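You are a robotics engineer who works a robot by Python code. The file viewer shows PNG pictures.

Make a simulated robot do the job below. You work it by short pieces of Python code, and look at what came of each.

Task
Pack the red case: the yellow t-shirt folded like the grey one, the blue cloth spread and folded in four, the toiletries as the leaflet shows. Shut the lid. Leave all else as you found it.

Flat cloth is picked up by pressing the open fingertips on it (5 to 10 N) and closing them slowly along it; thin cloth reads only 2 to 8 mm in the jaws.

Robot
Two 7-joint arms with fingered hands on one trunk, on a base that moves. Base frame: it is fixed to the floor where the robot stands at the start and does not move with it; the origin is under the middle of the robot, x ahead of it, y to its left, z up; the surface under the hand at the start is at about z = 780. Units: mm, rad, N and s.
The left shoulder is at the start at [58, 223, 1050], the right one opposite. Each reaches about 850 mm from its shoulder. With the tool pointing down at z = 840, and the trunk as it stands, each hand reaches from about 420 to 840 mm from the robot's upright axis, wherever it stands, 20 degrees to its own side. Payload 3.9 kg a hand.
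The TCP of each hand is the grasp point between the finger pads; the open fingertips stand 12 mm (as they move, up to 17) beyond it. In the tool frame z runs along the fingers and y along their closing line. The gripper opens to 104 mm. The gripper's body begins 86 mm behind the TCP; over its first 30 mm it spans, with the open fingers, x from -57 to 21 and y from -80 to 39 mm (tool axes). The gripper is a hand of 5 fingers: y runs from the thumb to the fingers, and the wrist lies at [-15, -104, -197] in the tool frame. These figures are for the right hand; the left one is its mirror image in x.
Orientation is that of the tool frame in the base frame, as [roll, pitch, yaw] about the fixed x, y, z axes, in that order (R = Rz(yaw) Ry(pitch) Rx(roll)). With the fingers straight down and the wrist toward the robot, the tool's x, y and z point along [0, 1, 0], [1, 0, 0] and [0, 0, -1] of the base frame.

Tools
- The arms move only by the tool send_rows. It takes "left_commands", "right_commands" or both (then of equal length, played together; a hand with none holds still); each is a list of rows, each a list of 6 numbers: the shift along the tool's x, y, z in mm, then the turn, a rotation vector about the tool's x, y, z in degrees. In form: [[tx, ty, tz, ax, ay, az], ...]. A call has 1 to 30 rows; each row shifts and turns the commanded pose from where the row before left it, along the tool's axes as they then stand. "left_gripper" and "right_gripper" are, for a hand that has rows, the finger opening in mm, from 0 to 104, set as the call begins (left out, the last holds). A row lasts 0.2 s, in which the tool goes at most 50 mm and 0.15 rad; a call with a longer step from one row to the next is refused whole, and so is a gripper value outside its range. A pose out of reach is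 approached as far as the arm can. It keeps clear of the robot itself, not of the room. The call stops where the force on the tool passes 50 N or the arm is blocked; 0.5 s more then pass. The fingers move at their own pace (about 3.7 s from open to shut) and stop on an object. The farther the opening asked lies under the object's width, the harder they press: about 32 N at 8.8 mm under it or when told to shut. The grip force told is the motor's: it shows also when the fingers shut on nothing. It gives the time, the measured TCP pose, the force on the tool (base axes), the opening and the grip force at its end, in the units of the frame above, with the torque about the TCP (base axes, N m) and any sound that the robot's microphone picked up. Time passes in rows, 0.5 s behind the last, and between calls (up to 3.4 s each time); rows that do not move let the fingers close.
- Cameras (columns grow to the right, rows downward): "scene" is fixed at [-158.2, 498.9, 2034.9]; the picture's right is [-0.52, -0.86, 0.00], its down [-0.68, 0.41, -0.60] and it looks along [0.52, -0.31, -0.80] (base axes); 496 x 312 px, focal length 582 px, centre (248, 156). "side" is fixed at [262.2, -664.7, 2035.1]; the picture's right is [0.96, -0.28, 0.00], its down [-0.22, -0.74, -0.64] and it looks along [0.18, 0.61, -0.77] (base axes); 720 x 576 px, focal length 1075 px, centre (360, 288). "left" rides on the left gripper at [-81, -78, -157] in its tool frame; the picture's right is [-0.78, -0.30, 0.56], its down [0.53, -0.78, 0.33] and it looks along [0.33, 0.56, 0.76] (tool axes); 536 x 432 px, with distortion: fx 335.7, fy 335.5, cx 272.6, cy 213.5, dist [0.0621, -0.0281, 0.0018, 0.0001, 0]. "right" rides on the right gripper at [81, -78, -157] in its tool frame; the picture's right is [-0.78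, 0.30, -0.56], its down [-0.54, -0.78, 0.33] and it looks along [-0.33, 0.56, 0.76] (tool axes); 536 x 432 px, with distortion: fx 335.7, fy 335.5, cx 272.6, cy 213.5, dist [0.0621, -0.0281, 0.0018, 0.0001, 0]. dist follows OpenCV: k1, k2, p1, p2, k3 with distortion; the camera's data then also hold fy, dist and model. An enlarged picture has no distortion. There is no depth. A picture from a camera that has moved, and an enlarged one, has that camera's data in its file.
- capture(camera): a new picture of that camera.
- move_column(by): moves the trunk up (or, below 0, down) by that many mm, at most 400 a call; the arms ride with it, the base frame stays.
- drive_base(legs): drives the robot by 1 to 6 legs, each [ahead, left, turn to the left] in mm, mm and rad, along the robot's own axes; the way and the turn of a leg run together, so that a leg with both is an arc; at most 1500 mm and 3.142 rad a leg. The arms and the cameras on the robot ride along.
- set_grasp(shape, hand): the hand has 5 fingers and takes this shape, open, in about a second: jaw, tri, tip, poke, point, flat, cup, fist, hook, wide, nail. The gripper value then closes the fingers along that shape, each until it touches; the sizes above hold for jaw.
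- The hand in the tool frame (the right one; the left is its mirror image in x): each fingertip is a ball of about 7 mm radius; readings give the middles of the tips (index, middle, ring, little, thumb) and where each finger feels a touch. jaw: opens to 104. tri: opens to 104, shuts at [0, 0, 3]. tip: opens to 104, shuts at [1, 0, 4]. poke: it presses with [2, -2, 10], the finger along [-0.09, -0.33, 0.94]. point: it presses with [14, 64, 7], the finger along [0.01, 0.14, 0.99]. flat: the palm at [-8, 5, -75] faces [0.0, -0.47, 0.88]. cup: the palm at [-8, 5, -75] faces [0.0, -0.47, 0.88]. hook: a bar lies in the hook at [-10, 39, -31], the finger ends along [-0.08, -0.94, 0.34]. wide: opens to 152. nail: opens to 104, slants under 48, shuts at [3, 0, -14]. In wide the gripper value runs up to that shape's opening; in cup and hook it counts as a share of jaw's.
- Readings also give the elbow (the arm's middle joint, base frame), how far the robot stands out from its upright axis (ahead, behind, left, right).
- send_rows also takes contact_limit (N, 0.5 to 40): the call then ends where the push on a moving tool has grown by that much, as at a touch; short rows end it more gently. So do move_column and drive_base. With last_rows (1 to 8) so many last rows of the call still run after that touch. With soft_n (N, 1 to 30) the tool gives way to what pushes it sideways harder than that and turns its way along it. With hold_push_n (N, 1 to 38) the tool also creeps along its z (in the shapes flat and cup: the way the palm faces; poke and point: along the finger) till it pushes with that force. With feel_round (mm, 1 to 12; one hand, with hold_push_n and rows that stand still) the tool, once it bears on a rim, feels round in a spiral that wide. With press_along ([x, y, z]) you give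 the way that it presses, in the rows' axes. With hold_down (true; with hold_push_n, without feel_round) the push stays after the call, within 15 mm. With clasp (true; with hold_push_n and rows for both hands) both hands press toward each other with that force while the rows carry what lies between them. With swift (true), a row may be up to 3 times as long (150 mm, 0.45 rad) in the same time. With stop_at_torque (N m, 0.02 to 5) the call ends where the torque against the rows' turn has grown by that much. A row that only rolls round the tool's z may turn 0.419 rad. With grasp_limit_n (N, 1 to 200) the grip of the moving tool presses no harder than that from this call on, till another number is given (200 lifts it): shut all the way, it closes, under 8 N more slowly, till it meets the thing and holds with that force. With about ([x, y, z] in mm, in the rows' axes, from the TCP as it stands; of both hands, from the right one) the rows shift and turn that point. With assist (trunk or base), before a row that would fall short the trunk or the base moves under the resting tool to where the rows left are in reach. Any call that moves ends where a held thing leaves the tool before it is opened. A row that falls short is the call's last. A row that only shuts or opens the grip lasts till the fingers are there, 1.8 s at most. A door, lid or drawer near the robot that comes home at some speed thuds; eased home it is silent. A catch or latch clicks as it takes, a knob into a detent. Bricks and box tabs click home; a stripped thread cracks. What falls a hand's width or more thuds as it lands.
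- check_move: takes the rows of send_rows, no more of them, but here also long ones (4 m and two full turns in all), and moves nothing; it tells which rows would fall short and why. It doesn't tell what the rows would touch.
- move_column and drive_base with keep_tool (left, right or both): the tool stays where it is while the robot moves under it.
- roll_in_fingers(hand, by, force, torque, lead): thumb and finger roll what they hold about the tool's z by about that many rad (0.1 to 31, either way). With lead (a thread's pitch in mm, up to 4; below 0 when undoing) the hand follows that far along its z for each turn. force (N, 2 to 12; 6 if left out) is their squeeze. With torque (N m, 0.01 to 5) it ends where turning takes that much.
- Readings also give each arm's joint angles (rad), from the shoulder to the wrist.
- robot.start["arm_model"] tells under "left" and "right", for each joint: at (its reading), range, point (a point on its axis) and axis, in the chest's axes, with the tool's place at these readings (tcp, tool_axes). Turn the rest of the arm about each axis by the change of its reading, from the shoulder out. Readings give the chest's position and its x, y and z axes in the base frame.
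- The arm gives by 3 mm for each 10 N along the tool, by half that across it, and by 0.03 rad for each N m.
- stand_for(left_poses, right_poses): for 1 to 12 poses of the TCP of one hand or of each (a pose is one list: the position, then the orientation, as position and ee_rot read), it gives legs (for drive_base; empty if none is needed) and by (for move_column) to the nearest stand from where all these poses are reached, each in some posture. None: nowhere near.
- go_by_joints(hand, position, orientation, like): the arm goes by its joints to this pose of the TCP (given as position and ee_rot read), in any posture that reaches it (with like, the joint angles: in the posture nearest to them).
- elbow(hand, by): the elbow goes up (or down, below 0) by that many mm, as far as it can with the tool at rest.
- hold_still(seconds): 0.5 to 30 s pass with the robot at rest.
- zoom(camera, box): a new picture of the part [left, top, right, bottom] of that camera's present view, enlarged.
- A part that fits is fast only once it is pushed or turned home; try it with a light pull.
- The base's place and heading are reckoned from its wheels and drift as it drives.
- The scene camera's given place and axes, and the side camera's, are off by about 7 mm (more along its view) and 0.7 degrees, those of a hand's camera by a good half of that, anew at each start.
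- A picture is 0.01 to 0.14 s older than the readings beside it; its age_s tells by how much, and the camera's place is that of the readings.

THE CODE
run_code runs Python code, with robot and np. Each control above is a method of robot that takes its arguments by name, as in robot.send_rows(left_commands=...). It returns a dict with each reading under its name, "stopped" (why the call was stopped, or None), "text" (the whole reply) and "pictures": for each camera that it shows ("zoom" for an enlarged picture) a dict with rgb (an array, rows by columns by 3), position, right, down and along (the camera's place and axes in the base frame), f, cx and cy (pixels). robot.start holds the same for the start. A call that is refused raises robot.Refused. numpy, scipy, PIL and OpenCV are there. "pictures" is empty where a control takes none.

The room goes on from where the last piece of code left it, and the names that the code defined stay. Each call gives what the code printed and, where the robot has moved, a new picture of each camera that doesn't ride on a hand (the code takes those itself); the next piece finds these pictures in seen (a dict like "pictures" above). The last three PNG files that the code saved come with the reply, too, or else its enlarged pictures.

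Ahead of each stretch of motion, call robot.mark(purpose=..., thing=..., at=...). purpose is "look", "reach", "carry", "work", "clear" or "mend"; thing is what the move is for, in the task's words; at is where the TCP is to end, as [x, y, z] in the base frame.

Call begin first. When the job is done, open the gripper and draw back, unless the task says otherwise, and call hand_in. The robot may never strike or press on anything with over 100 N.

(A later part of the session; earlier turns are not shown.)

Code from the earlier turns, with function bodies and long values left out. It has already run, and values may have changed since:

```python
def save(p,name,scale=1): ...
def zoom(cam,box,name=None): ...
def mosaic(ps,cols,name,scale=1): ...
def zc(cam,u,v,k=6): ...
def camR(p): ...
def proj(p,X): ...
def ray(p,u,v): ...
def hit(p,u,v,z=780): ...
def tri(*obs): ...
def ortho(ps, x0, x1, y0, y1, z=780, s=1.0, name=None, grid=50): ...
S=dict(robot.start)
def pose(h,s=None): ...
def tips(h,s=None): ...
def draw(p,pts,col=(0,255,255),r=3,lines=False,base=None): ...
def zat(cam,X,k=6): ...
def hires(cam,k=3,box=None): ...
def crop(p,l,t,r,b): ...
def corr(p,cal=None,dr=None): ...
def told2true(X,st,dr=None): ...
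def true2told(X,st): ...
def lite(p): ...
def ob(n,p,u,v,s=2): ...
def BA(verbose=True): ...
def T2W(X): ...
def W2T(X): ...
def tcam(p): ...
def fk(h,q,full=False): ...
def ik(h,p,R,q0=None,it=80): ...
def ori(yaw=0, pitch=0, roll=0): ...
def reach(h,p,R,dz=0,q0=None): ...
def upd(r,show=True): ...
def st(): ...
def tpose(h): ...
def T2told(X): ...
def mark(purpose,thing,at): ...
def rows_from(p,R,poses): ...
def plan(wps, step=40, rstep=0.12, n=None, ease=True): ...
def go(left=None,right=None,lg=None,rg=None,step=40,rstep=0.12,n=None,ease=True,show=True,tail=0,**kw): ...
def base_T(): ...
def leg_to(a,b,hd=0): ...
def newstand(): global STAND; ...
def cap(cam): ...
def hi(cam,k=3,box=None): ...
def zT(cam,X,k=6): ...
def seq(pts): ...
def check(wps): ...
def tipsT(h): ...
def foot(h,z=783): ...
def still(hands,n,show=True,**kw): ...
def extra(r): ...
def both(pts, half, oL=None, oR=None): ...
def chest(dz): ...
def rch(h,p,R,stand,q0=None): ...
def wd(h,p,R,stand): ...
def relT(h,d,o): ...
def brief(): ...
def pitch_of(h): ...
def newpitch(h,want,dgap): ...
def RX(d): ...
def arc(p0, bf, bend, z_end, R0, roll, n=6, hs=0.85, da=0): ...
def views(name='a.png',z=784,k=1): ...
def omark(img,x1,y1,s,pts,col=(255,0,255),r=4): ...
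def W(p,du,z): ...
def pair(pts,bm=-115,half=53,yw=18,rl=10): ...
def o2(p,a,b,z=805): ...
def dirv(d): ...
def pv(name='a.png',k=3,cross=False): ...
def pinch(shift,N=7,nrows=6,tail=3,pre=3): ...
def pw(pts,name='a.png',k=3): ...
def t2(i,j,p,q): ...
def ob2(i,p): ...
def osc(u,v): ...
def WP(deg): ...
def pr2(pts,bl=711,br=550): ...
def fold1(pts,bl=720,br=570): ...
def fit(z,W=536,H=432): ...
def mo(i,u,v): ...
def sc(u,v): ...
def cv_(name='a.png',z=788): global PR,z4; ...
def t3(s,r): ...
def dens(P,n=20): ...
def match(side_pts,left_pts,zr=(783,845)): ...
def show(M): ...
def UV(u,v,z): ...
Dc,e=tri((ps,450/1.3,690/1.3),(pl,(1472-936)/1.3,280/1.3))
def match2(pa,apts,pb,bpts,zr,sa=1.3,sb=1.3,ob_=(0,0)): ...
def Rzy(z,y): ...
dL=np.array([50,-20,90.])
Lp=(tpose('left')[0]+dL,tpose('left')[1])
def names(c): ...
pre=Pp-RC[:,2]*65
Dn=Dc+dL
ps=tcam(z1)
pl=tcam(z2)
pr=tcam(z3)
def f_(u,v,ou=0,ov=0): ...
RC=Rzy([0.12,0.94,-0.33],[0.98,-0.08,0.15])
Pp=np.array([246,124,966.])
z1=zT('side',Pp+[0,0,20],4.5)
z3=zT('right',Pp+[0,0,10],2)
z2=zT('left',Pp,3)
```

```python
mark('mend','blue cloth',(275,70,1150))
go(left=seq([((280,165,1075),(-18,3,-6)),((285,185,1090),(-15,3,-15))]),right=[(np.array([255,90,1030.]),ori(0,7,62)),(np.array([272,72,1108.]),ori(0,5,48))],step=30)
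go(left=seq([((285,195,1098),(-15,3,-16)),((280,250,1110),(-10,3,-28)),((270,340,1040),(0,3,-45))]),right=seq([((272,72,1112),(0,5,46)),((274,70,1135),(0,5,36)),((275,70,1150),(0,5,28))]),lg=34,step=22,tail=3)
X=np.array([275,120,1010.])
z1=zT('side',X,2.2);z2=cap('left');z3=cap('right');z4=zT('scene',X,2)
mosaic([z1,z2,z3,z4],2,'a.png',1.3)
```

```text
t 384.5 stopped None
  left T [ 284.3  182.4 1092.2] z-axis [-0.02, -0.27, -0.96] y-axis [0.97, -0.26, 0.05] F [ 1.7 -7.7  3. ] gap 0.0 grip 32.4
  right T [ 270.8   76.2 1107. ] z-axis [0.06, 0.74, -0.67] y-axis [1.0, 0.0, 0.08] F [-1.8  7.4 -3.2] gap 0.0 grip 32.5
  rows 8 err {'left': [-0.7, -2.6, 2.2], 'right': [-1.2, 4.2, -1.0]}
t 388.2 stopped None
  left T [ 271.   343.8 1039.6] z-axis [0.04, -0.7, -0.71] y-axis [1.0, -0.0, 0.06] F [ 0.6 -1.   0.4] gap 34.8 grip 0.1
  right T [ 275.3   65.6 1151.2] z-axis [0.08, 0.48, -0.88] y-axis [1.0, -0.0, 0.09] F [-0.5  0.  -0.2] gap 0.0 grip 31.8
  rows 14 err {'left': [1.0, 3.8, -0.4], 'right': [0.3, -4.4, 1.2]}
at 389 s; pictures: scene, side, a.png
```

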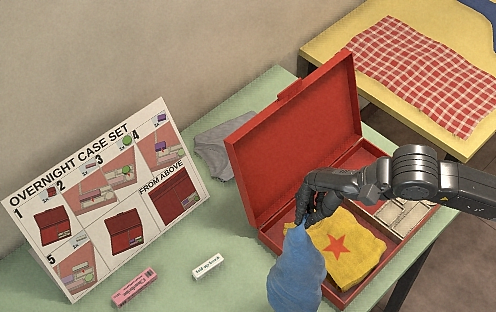

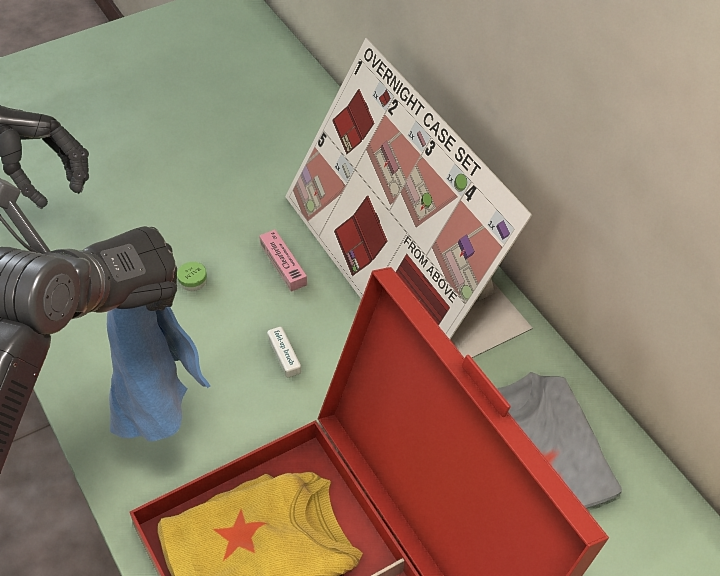

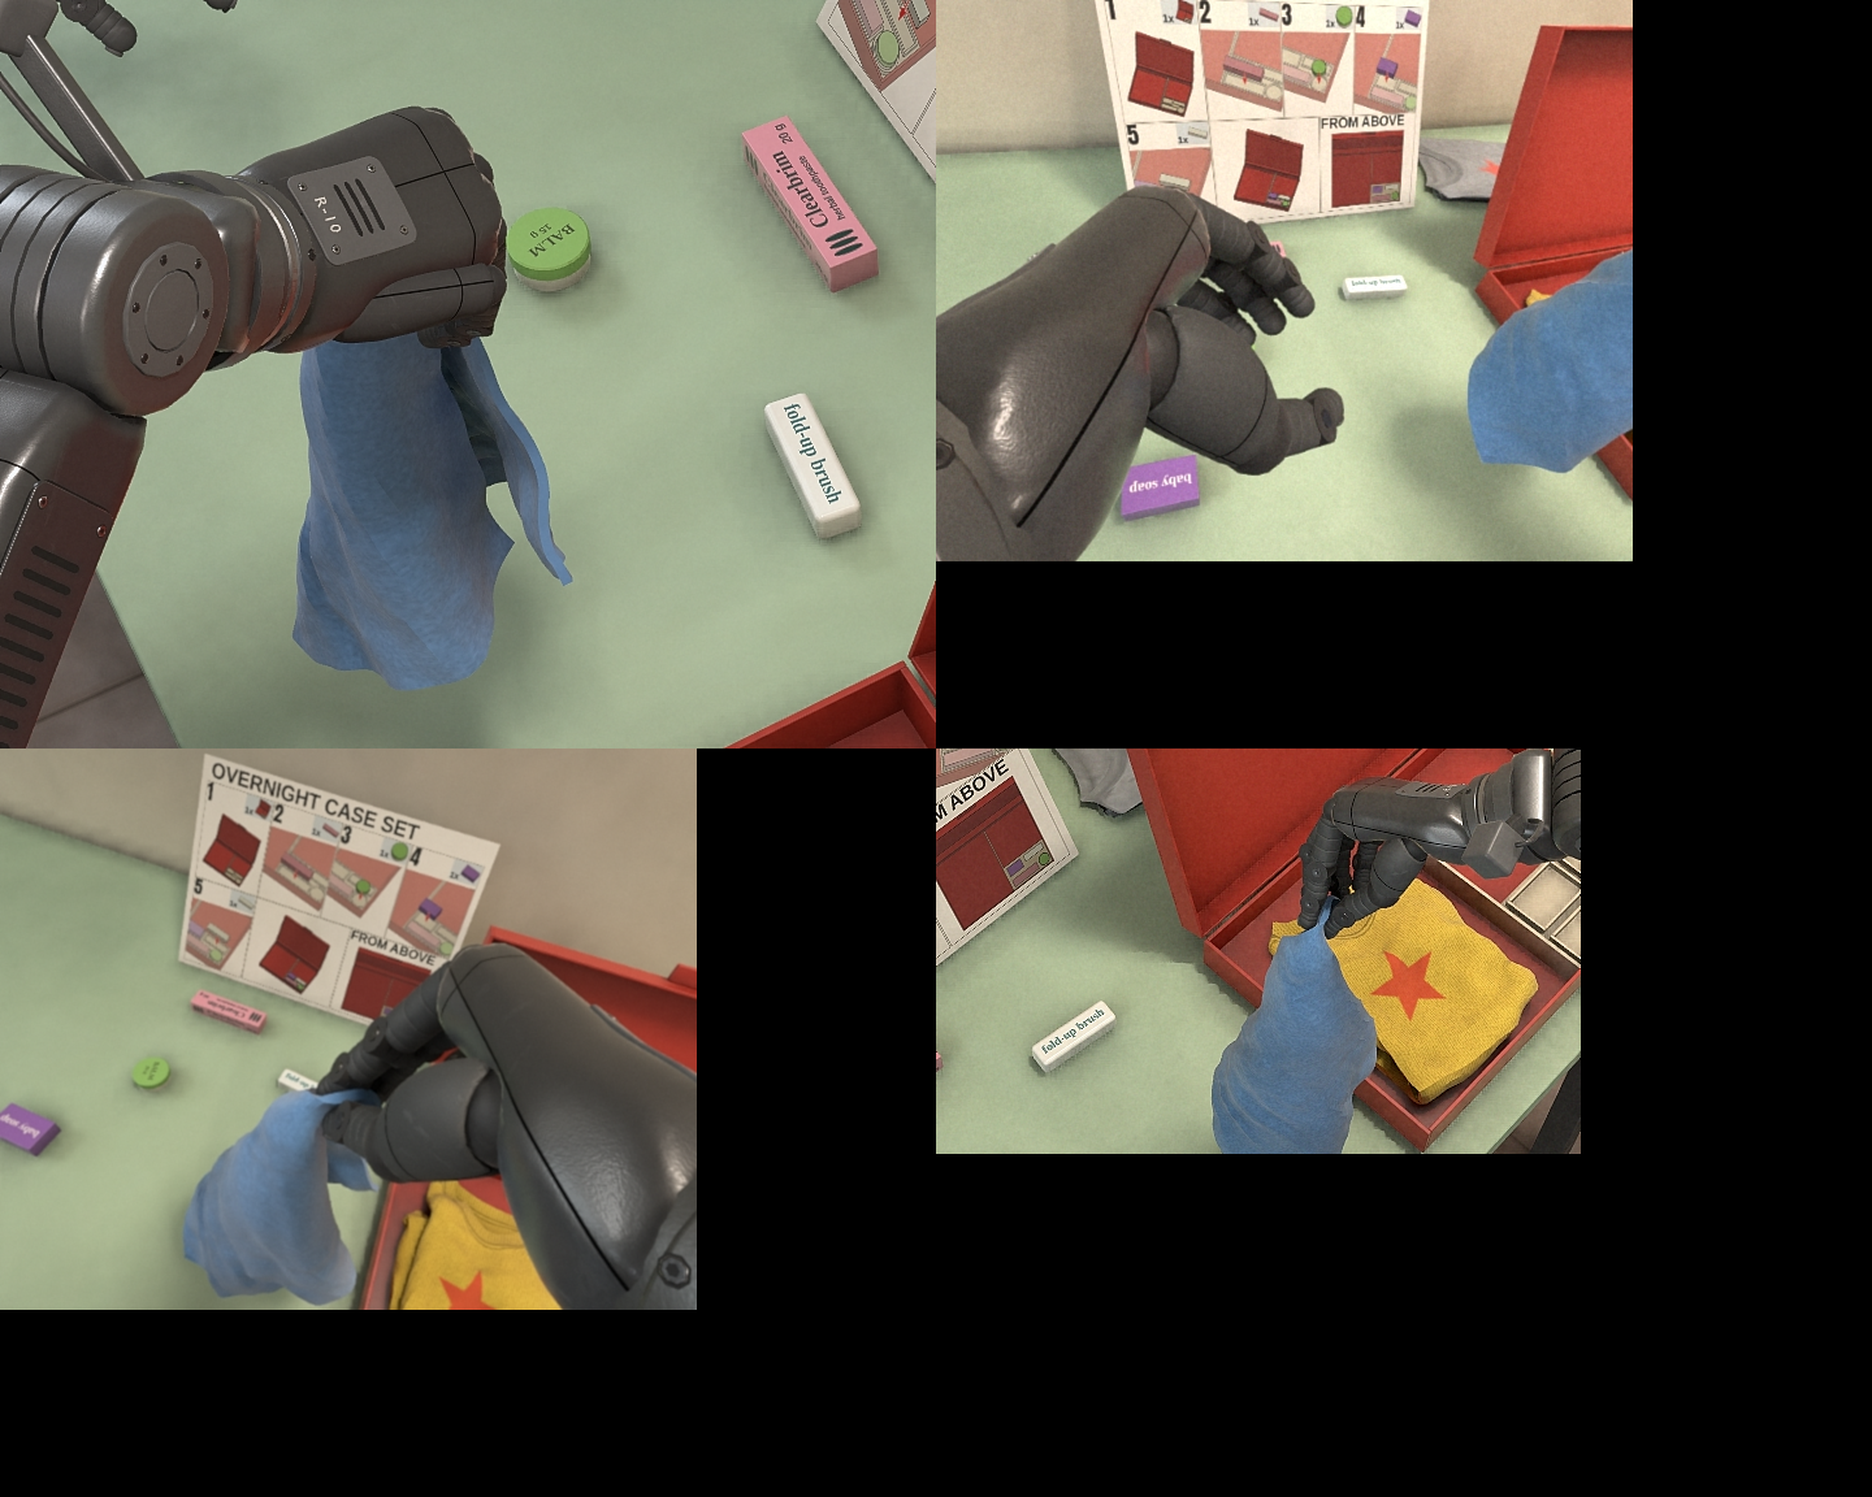

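```python
def okq(w):
    kw={h+'_commands':rows_from(*tpose(h),[(np.array(p,float),R) for p,R in x]) for h,x in w.items()}
    t=robot.check_move(**kw)['text'];return 'every row' in t
for roll in(0,-15,-30,-45):
    print(roll,[(y,okq({'right':[((265,120,1140),ori(y,5,roll))]})) for y in(0,20,35,50,70,90)])
print(np.round(S['right_joint angles'],2),np.round(S['left_joint angles'],2))
print([ (j['range']) for j in robot.start['arm_model']['right']['joints']] if 'joints' in robot.start['arm_model']['right'] else robot.start['arm_model']['right'].keys())
ps=tcam(z1);ps['position']=ps['position']+np.array([4,-3,0]);pr=tcam(z3)
print('far corner',tri((ps,*f_(567,580)),(pr,*f_(375,1188,0,748))))
```

```text
0 [(0, True), (20, True), (35, True), (50, False), (70, False), (90, False)]
-15 [(0, True), (20, True), (35, True), (50, False), (70, False), (90, False)]
-30 [(0, True), (20, True), (35, True), (50, True), (70, False), (90, False)]
-45 [(0, True), (20, True), (35, True), (50, True), (70, False), (90, False)]
[ 2.1  0.9 -1.5  1.5 -1.5  1.1 -2.3] [ 1.2  0.6 -0.6  1.7  1.1 -1.3  1. ]
dict_keys(['at', 'range', 'point', 'axis', 'slides', 'tcp', 'tool_axes'])
far corner (array([314.6,  25.1, 952.7]), array([4.8, 4.8]))
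at 394 s; pictures: scene, side
```

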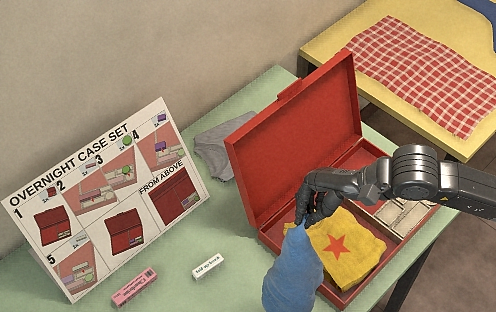

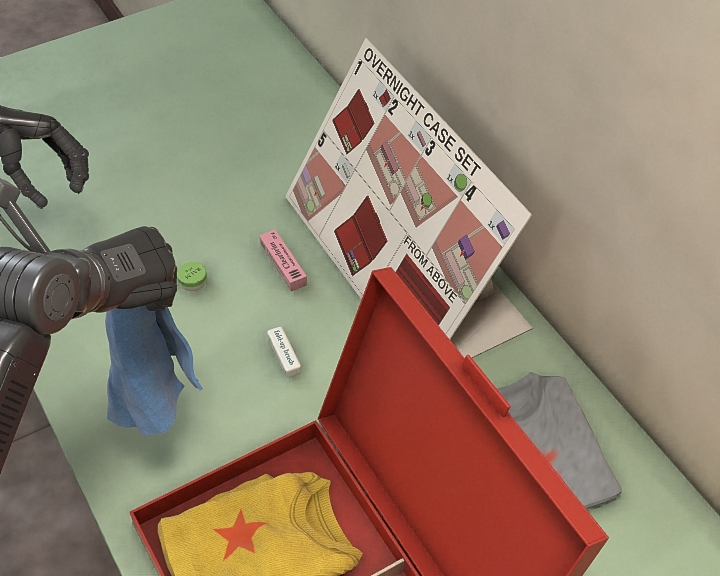

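```python
mark('mend','blue cloth',(265,120,1150))
go(right=seq([((265,120,1150),(45,5,-40))]),step=30,rstep=0.1,tail=4)
X=np.array([265,130,1000.])
z1=zT('side',X,2.2);z2=cap('left');z3=cap('right');z4=zT('scene',X,2)
mosaic([z1,z2,z3,z4],2,'a.png',1.3)
```

```text
t 398.3 stopped None
  left T [ 270.6  343.9 1039.5] z-axis [0.04, -0.7, -0.71] y-axis [1.0, 0.0, 0.06] F [ 0.7 -0.7  0.4] gap 34.8 grip 0.1
  right T [ 265.7  120.9 1150.1] z-axis [0.5, -0.41, -0.76] y-axis [0.7, 0.71, 0.09] F [0.  0.5 0.1] gap 0.0 grip 32.0
  rows 20 err {'right': [0.7, 0.9, 0.1]}
at 399 s; pictures: scene, side, a.png
```

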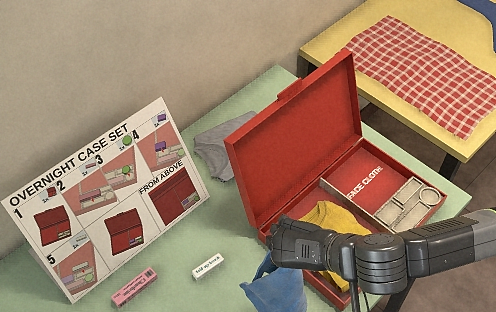

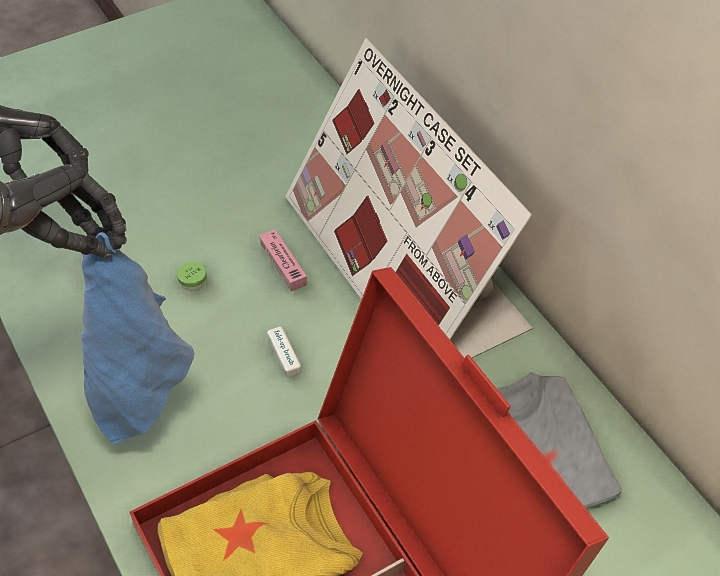

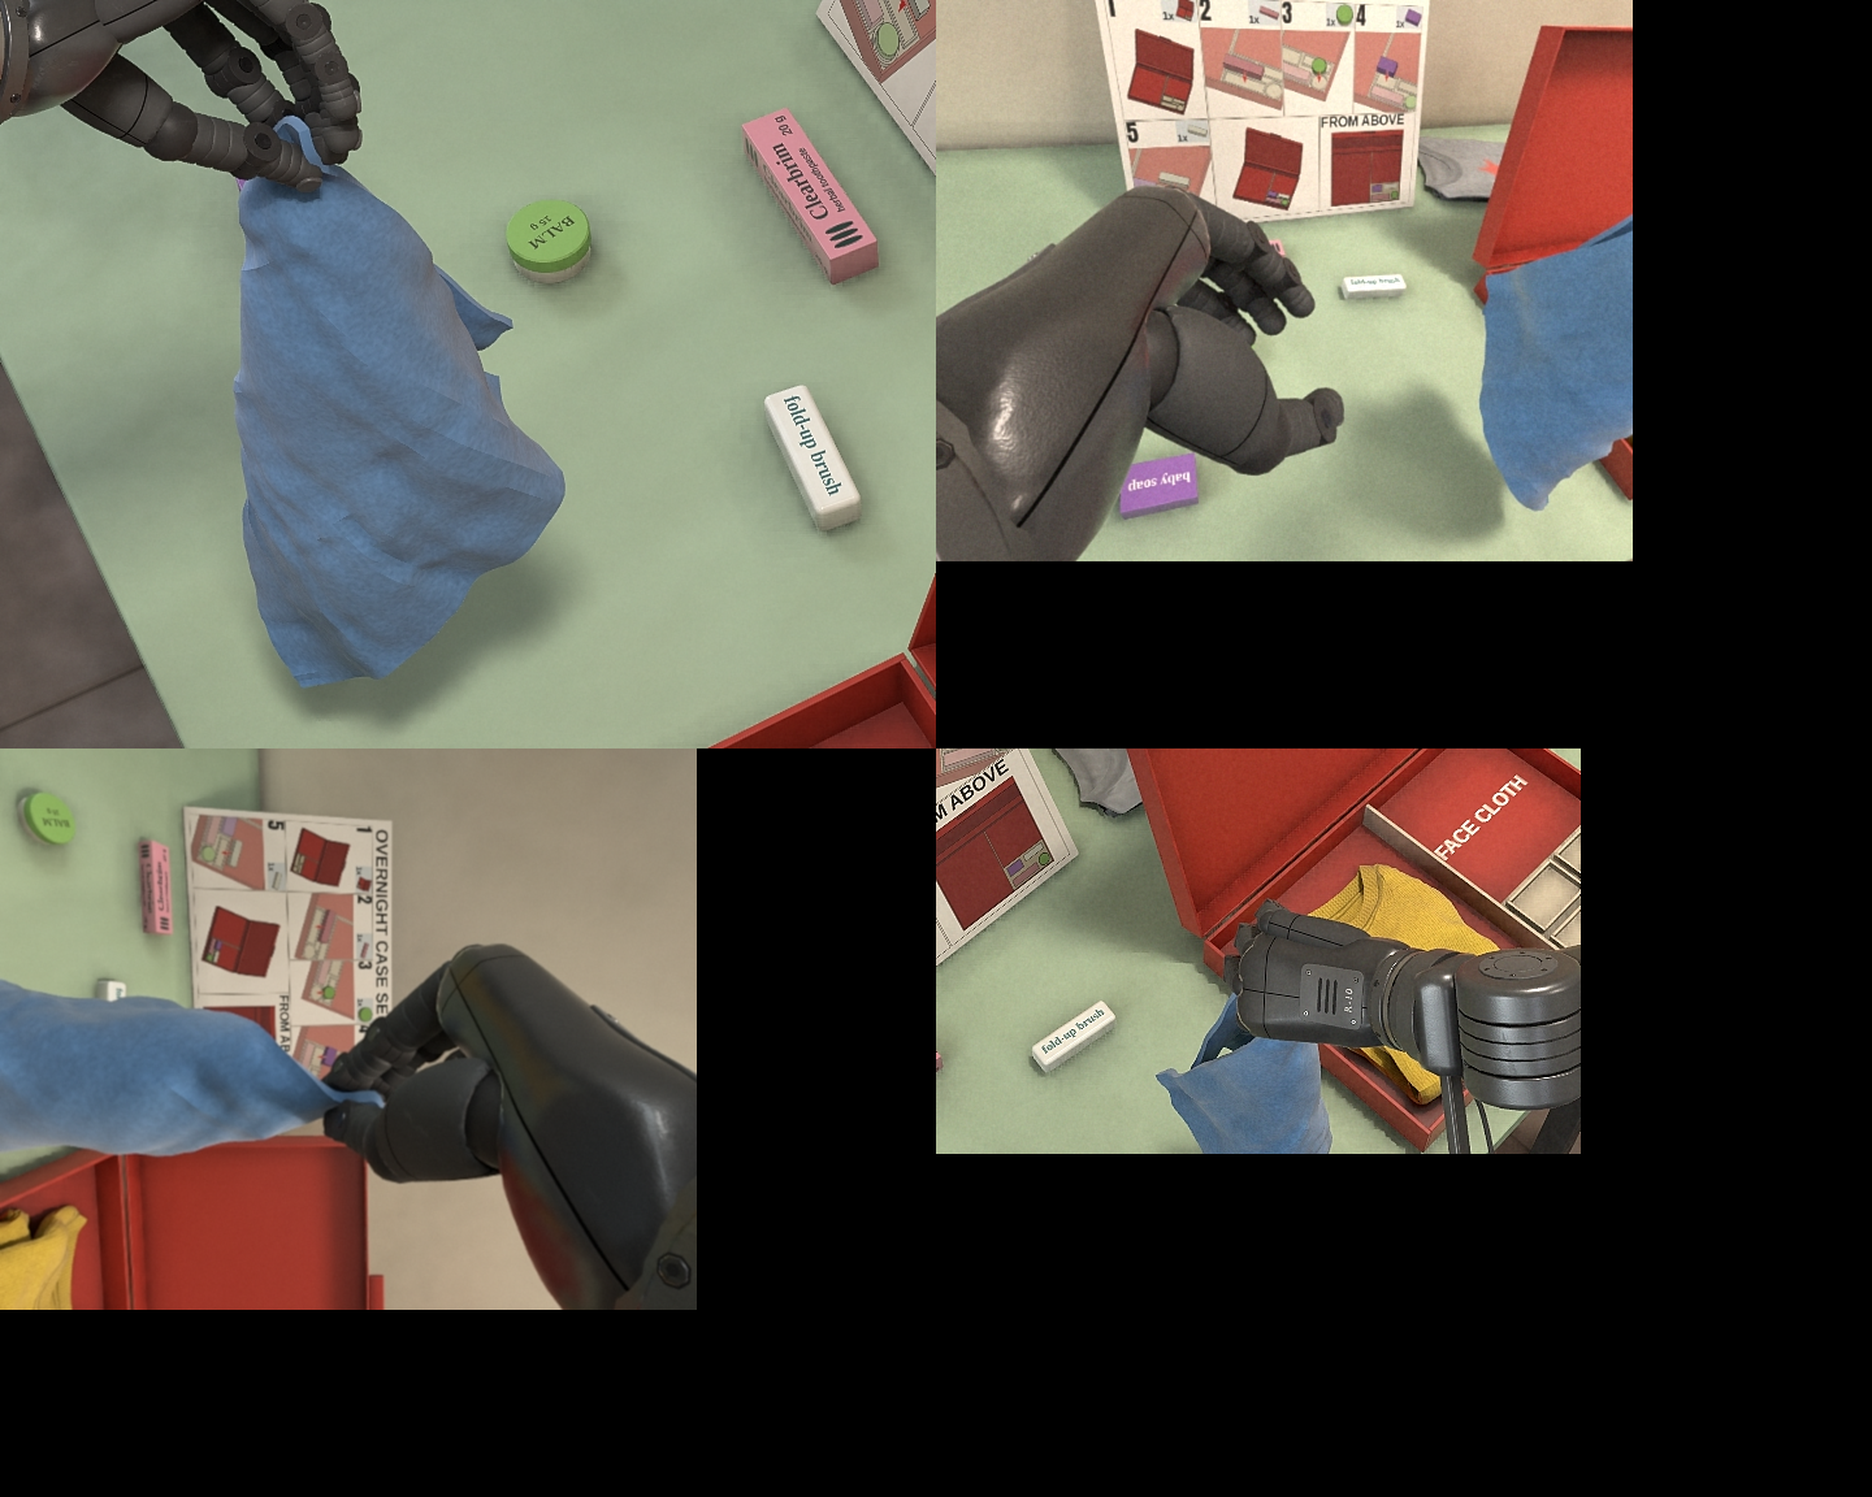

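```python
ps=tcam(z1);ps['position']=ps['position']+np.array([4,-3,0]);pc=tcam(z4);pc['position']=pc['position']+np.array([4,-3,0]);pl=tcam(z2)
A0,e=tri((ps,*f_(512,325)),(pc,*f_(1158,1075,936,748)),(pl,*f_(1487,272,936)));print(A0,e)
z1=zT('side',A0+[-20,0,0],5);z2=zT('left',A0+[-20,0,0],2.5);z4=zT('scene',A0+[-20,0,0],5)
mosaic([z1,z2,z4],2,'a.png',1.3)
```

```text
[342.4 156.9 961.1] [4.1 8.8 7.7]
at 400 s; pictures: a.png
```

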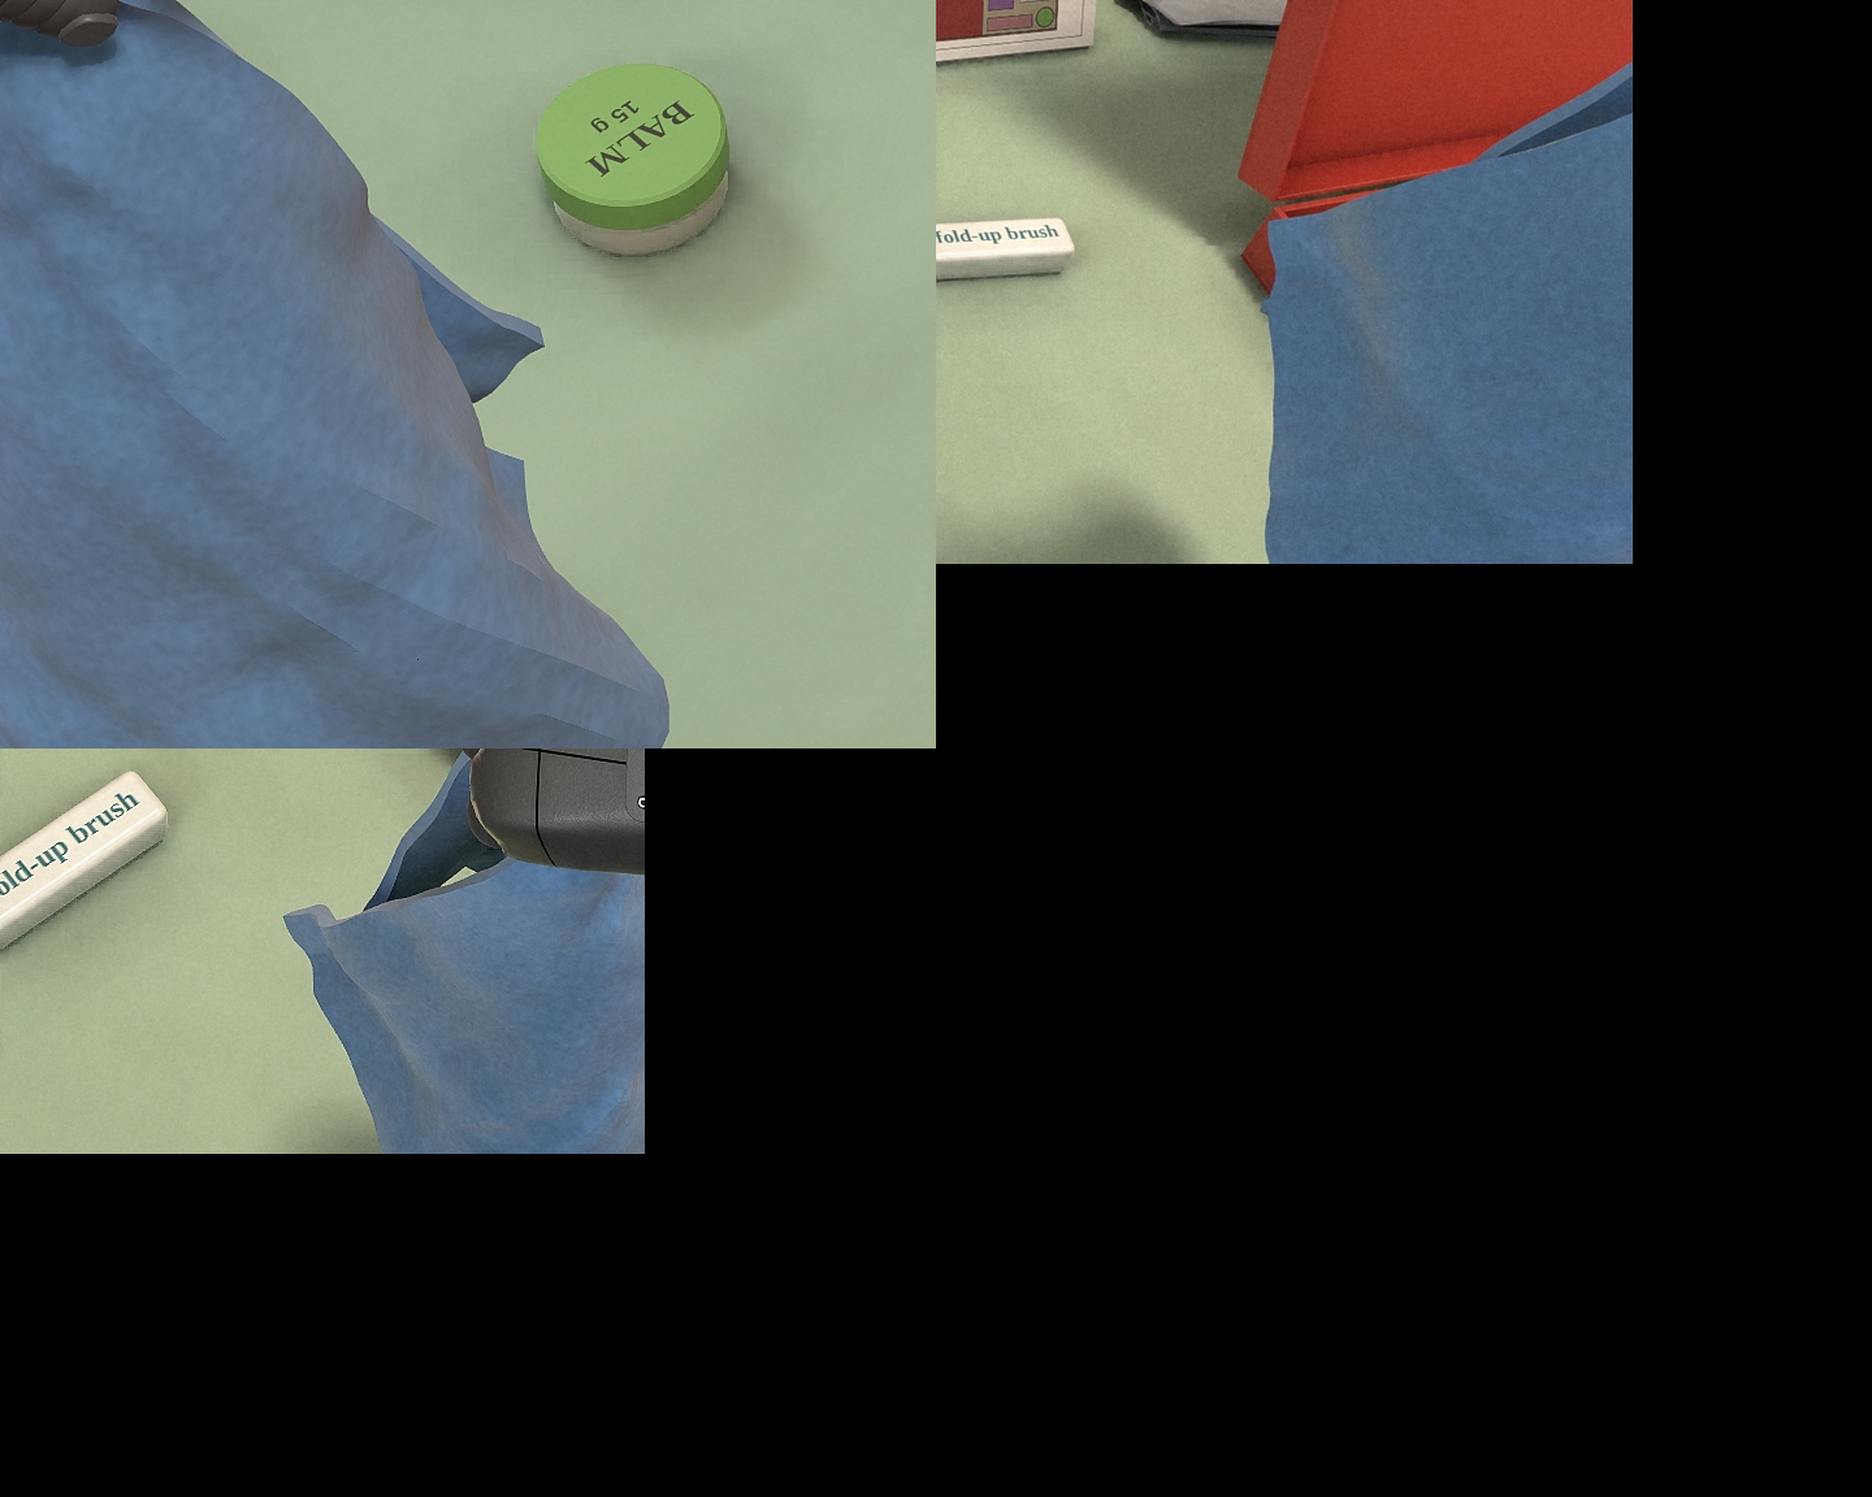

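```python
def tc(z):
    p=tcam(z)
    if z['cam'] in('side','scene'): p['position']=p['position']+np.array([4,-3,0])
    return p
ps,pl,pc=tc(z1),tc(z2),tc(z4)
A0,e=tri((ps,*f_(543,343)),(pc,*f_(285,917,0,748)));print(A0,e,proj(pl,A0)*1.3+[936,0])
print(tri((pl,*f_(1270,220,936)),(pc,*f_(285,917,0,748))),tri((pl,*f_(1270,220,936)),(ps,*f_(543,343))))
print('top edge');print(match2(pl,[(1300-936,216),(1345-936,203),(1400-936,184),(1480-936,160),(1560-936,137)],pc,[(285,915),(320,905),(335,922),(365,912),(430,893),(510,862),(600,820)],(930,1100),ob_=(0,748)).round(1))
print('side edge');print(match2(pl,[(1275-936,270),(1270-936,330),(1273-936,400),(1268-936,480),(1268-936,550)],pc,[(285,917),(297,940),(313,965),(315,995),(345,1045),(370,1105),(383,1150),(420,1250)],(840,1000),ob_=(0,748)).round(1))
print('other tip',tri((ps,*f_(523,461)),(pl,*f_(1262,312,936))))
for rep in range(2):
    z=zT('side',A0,6);print(robot.start['t'] if 0 else '',z.get('age_s'));
    m=(z['rgb'][...,2].astype(int)-z['rgb'][...,0]>25);ys,xs=np.nonzero(m[200:330]);print(xs.max())
```

```text
[343.  153.3 962.2] [0.7 0.7] [1271.5  227.4]
(array([343.4, 154.4, 964.8]), array([0.6, 0.6])) (array([343.5, 153.1, 963.1]), array([1.5, 1.5]))
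top edge
[[ 338.3  151.7  972.5    0.2]
 [ 329.1  151.8  988.5    0.4]
 [ 314.5  161.3 1014.     0.3]
 [ 303.   160.3 1034.5    0.8]
 [ 293.6  158.  1051.     0.5]]
side edge
[[332.2 155.1 954.5   0.3]
 [317.7 161.1 944.    1. ]
 [300.8 164.3 931.    0.6]
 [281.9 171.6 917.5   0.6]
 [264.4 178.9 909.    1.1]]
other tip (array([331.5, 149.7, 933.6]), array([1.2, 1.2]))
 0.116
333
 0.116
333
at 400 s; pictures: 1304_zoom.png, 1306_zoom.png
```

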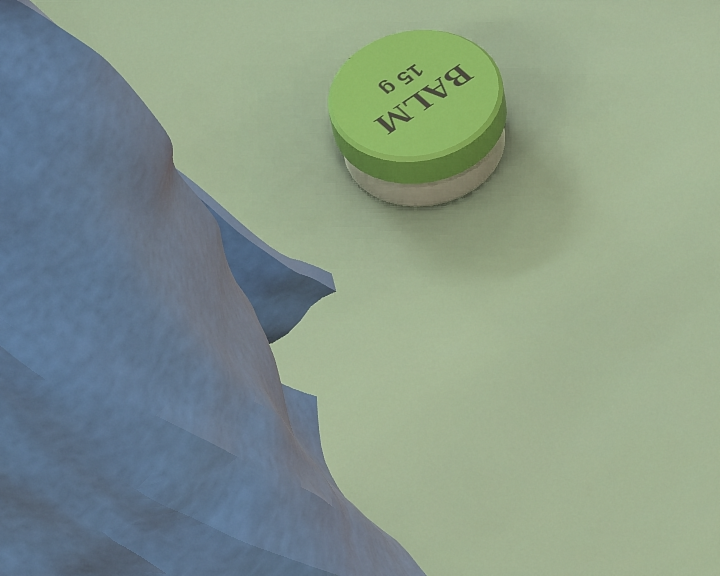

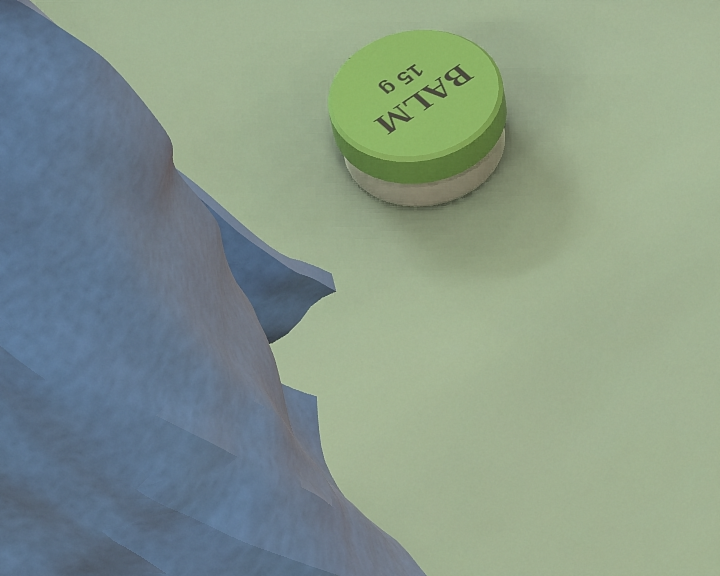

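```python
P0=np.array([322.5,157.5,967.5]);Rr=tpose('right')
for sh in([-70,40,0],[-130,60,0],[-130,60,-40],[-170,20,0]):
    sh=np.array(sh,float);print('shift',sh,'right ok',okq({'right':[(Rr[0]+sh,Rr[1])]}))
    for yaw in(-60,-80,-100):
        print('  ',yaw,[(roll,wd('left',P0+sh,ori(yaw,5,roll),(-318,251,0,40)),okq({'right':[(Rr[0]+sh,Rr[1])]*2,'left':[(P0+sh+[60,60,40],ori(yaw,5,roll)),(P0+sh,ori(yaw,5,roll))]})) for roll in(0,-15,-30,-45)])
```

```text
shift [-70.  40.   0.] right ok True
   -60 [(0, 510, True), (-15, 544, True), (-30, 577, True), (-45, 608, False)]
   -80 [(0, 546, True), (-15, 591, False), (-30, 632, False), (-45, 668, False)]
   -100 [(0, 588, False), (-15, 637, False), (-30, 681, False), (-45, 719, False)]
shift [-130.   60.    0.] right ok True
   -60 [(0, 448, True), (-15, 481, True), (-30, 515, True), (-45, 545, True)]
   -80 [(0, 484, True), (-15, 528, True), (-30, 570, True), (-45, 606, False)]
   -100 [(0, 525, True), (-15, 574, True), (-30, 618, False), (-45, 656, False)]
shift [-130.   60.  -40.] right ok True
   -60 [(0, 444, True), (-15, 479, True), (-30, 514, True), (-45, 547, True)]
   -80 [(0, 480, True), (-15, 526, True), (-30, 569, True), (-45, 607, False)]
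   -100 [(0, 522, True), (-15, 572, True), (-30, 618, False), (-45, 658, False)]
shift [-170.   20.    0.] right ok True
   -60 [(0, 426, True), (-15, 455, True), (-30, 485, True), (-45, 514, True)]
   -80 [(0, 459, True), (-15, 501, True), (-30, 541, True), (-45, 576, True)]
   -100 [(0, 500, True), (-15, 548, True), (-30, 592, False), (-45, 630, False)]
at 400 s; pictures: scene, side
```

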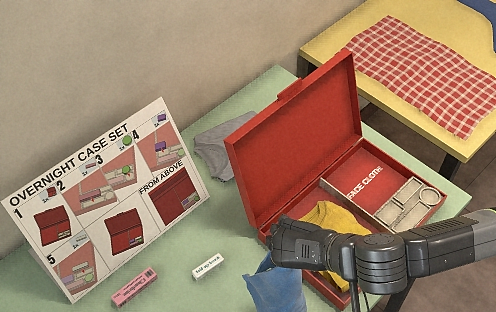

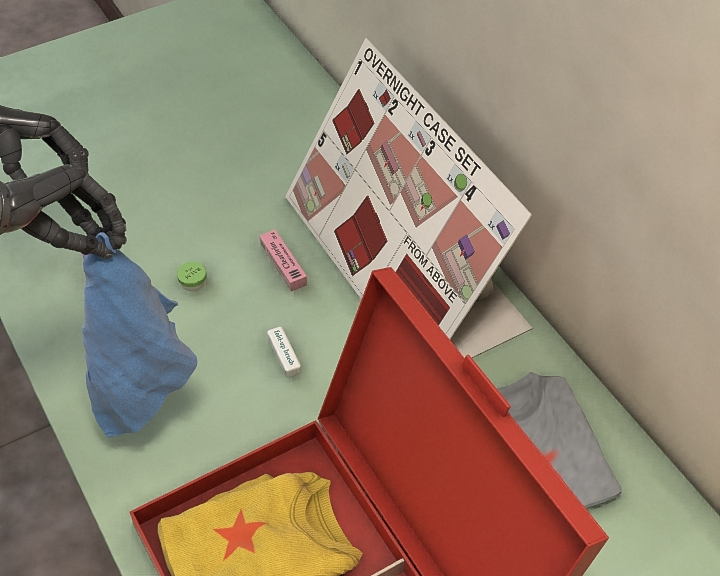

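```python
Rw=[(np.array([235,135,1112.]),Rr[1]),(np.array([140,178,1100.]),Rr[1])]
Lw=seq([((290,335,1030),(-40,5,-30)),((285,295,1000),(-80,5,-18))])
if okq({'left':Lw,'right':Rw}):
    mark('reach','blue cloth',(285,295,1000))
    go(left=Lw,right=Rw,lg=24,step=25,tail=2)
    X=np.array([240,215,940.])
    z1=zT('side',X,3);z2=cap('left');z3=cap('right')
    mosaic([z1,z2,z3],2,'a.png',1.3)
else: check({'left':Lw,'right':Rw})
```

```text
t 403.3 stopped None
  left T [ 285.6  295.4 1000. ] z-axis [-0.28, -0.13, -0.95] y-axis [0.17, -0.98, 0.08] F [ 0.6 -0.6  0. ] gap 22.6 grip 0.0
  right T [ 140.1  177.7 1099.2] z-axis [0.5, -0.41, -0.77] y-axis [0.7, 0.71, 0.09] F [0.2 0.2 0.1] gap 0.0 grip 31.7
  rows 16 err {'left': [0.6, 0.4, 0.0], 'right': [0.1, -0.3, -0.8]}
at 404 s; pictures: scene, side, a.png
```

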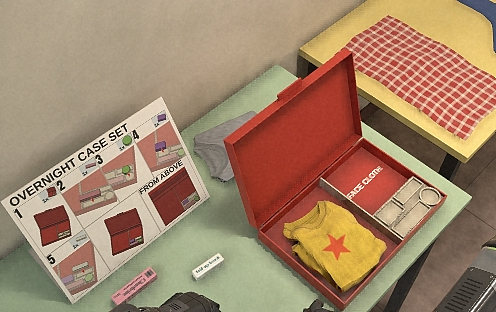

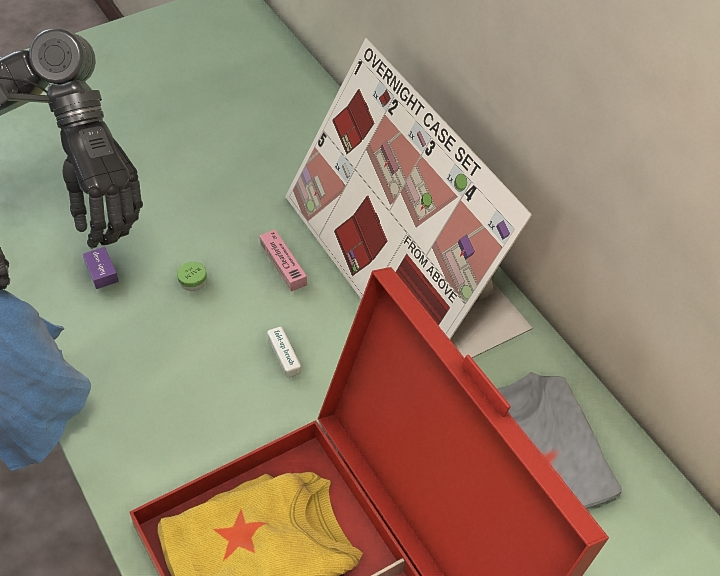

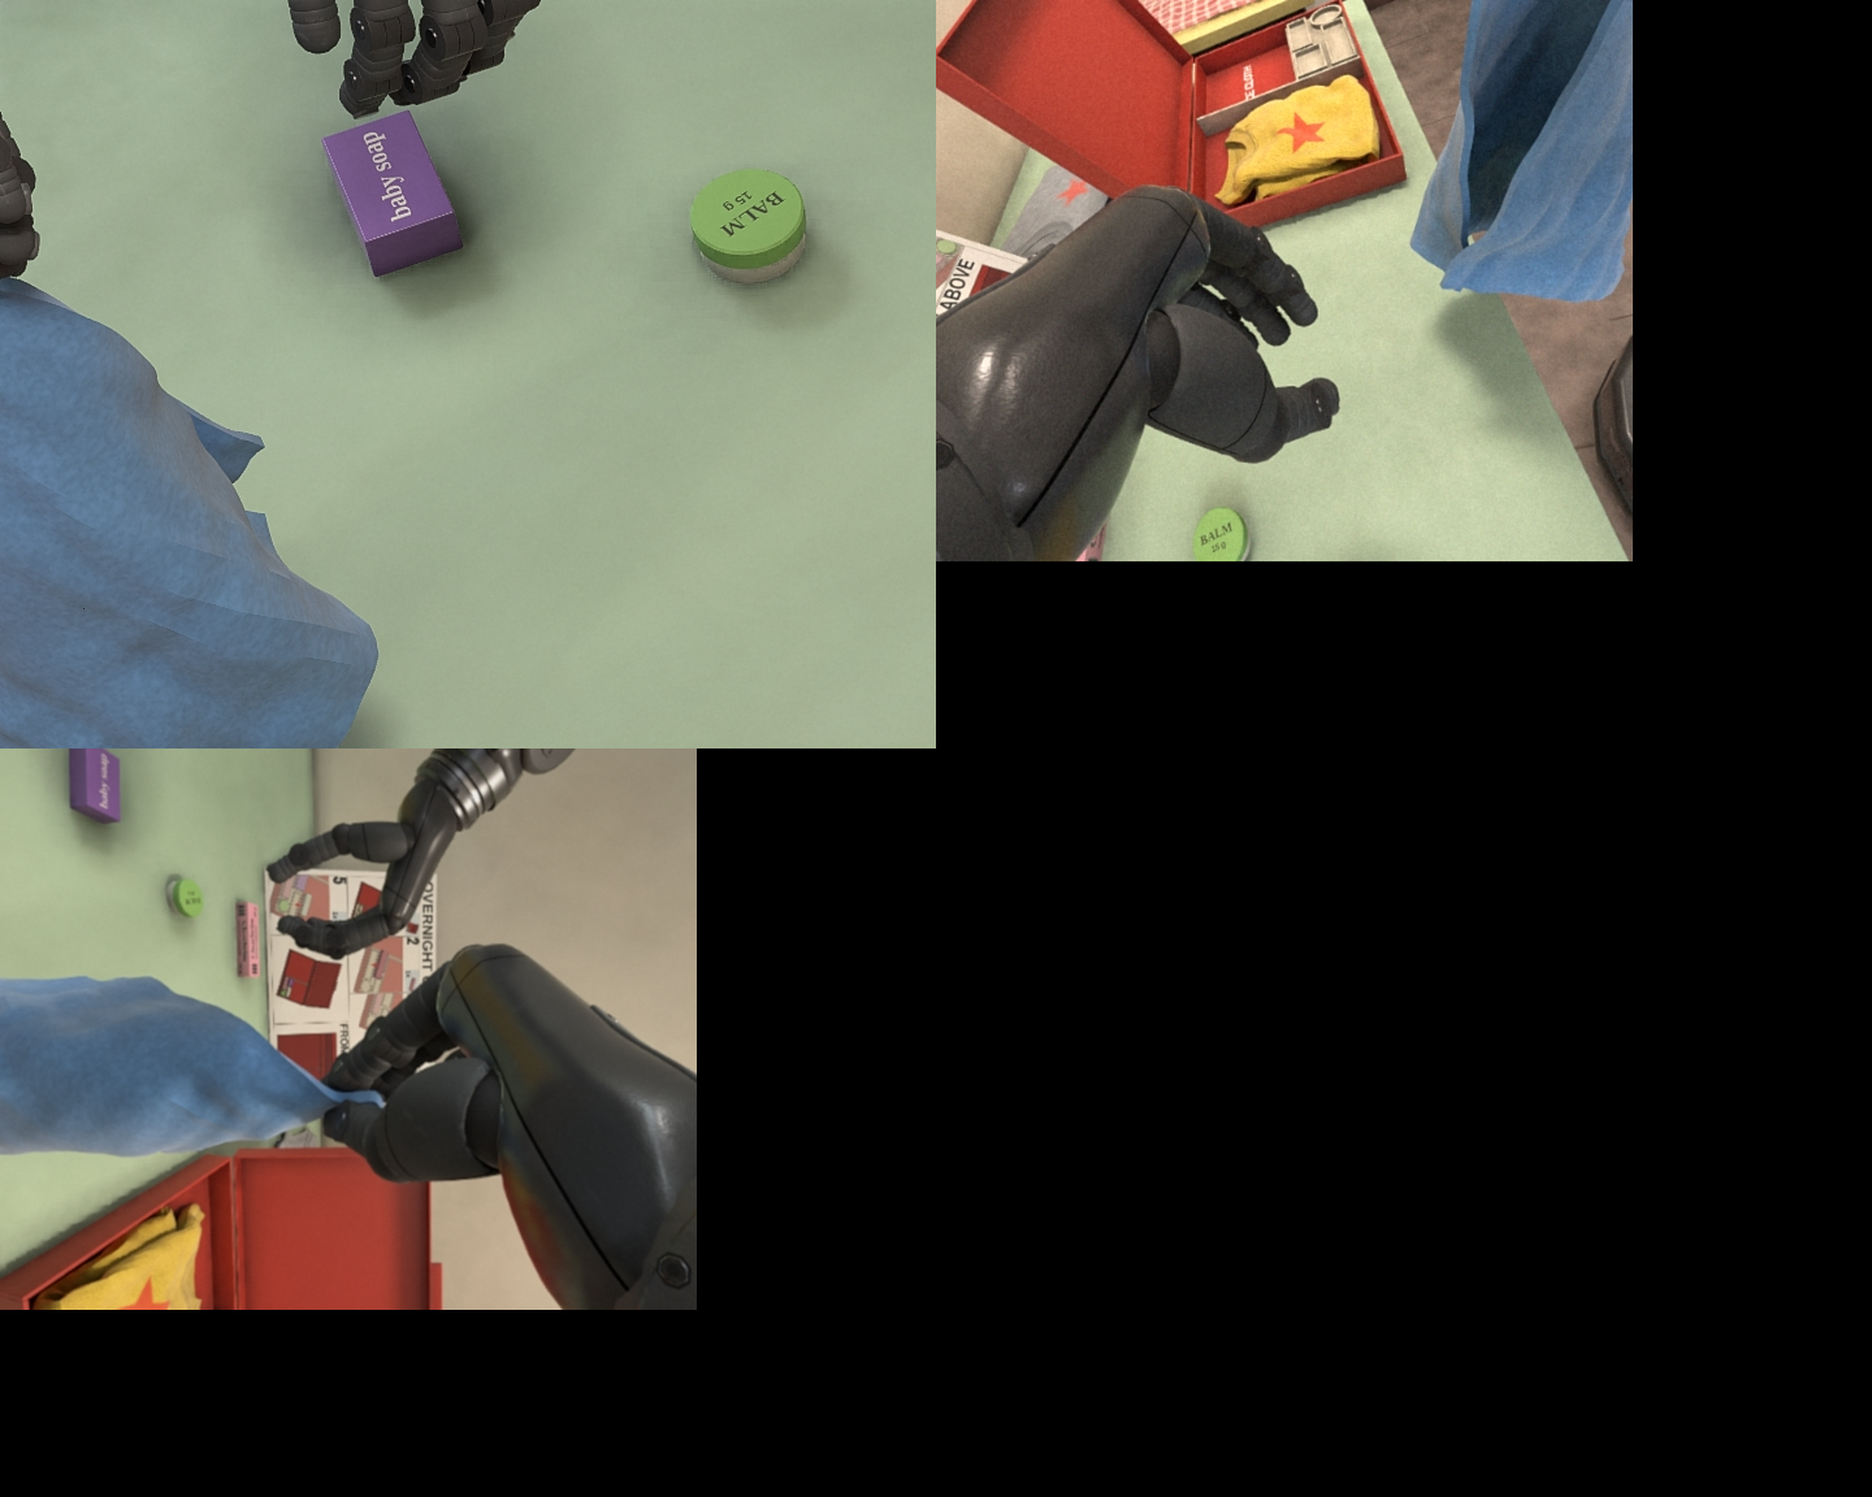

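```python
Ae=A0+tpose('right')[0]-Rr[0]
z1=zT('side',Ae,6);z2=zT('left',Ae,3.5)
mosaic([draw(tc(z1),[Ae]),draw(tc(z2),[Ae,Ae+P0-A0])],2,'a.png',1.3);print(Ae)
```

```text
[217.4 210.  911.3]
at 407 s; pictures: a.png
```

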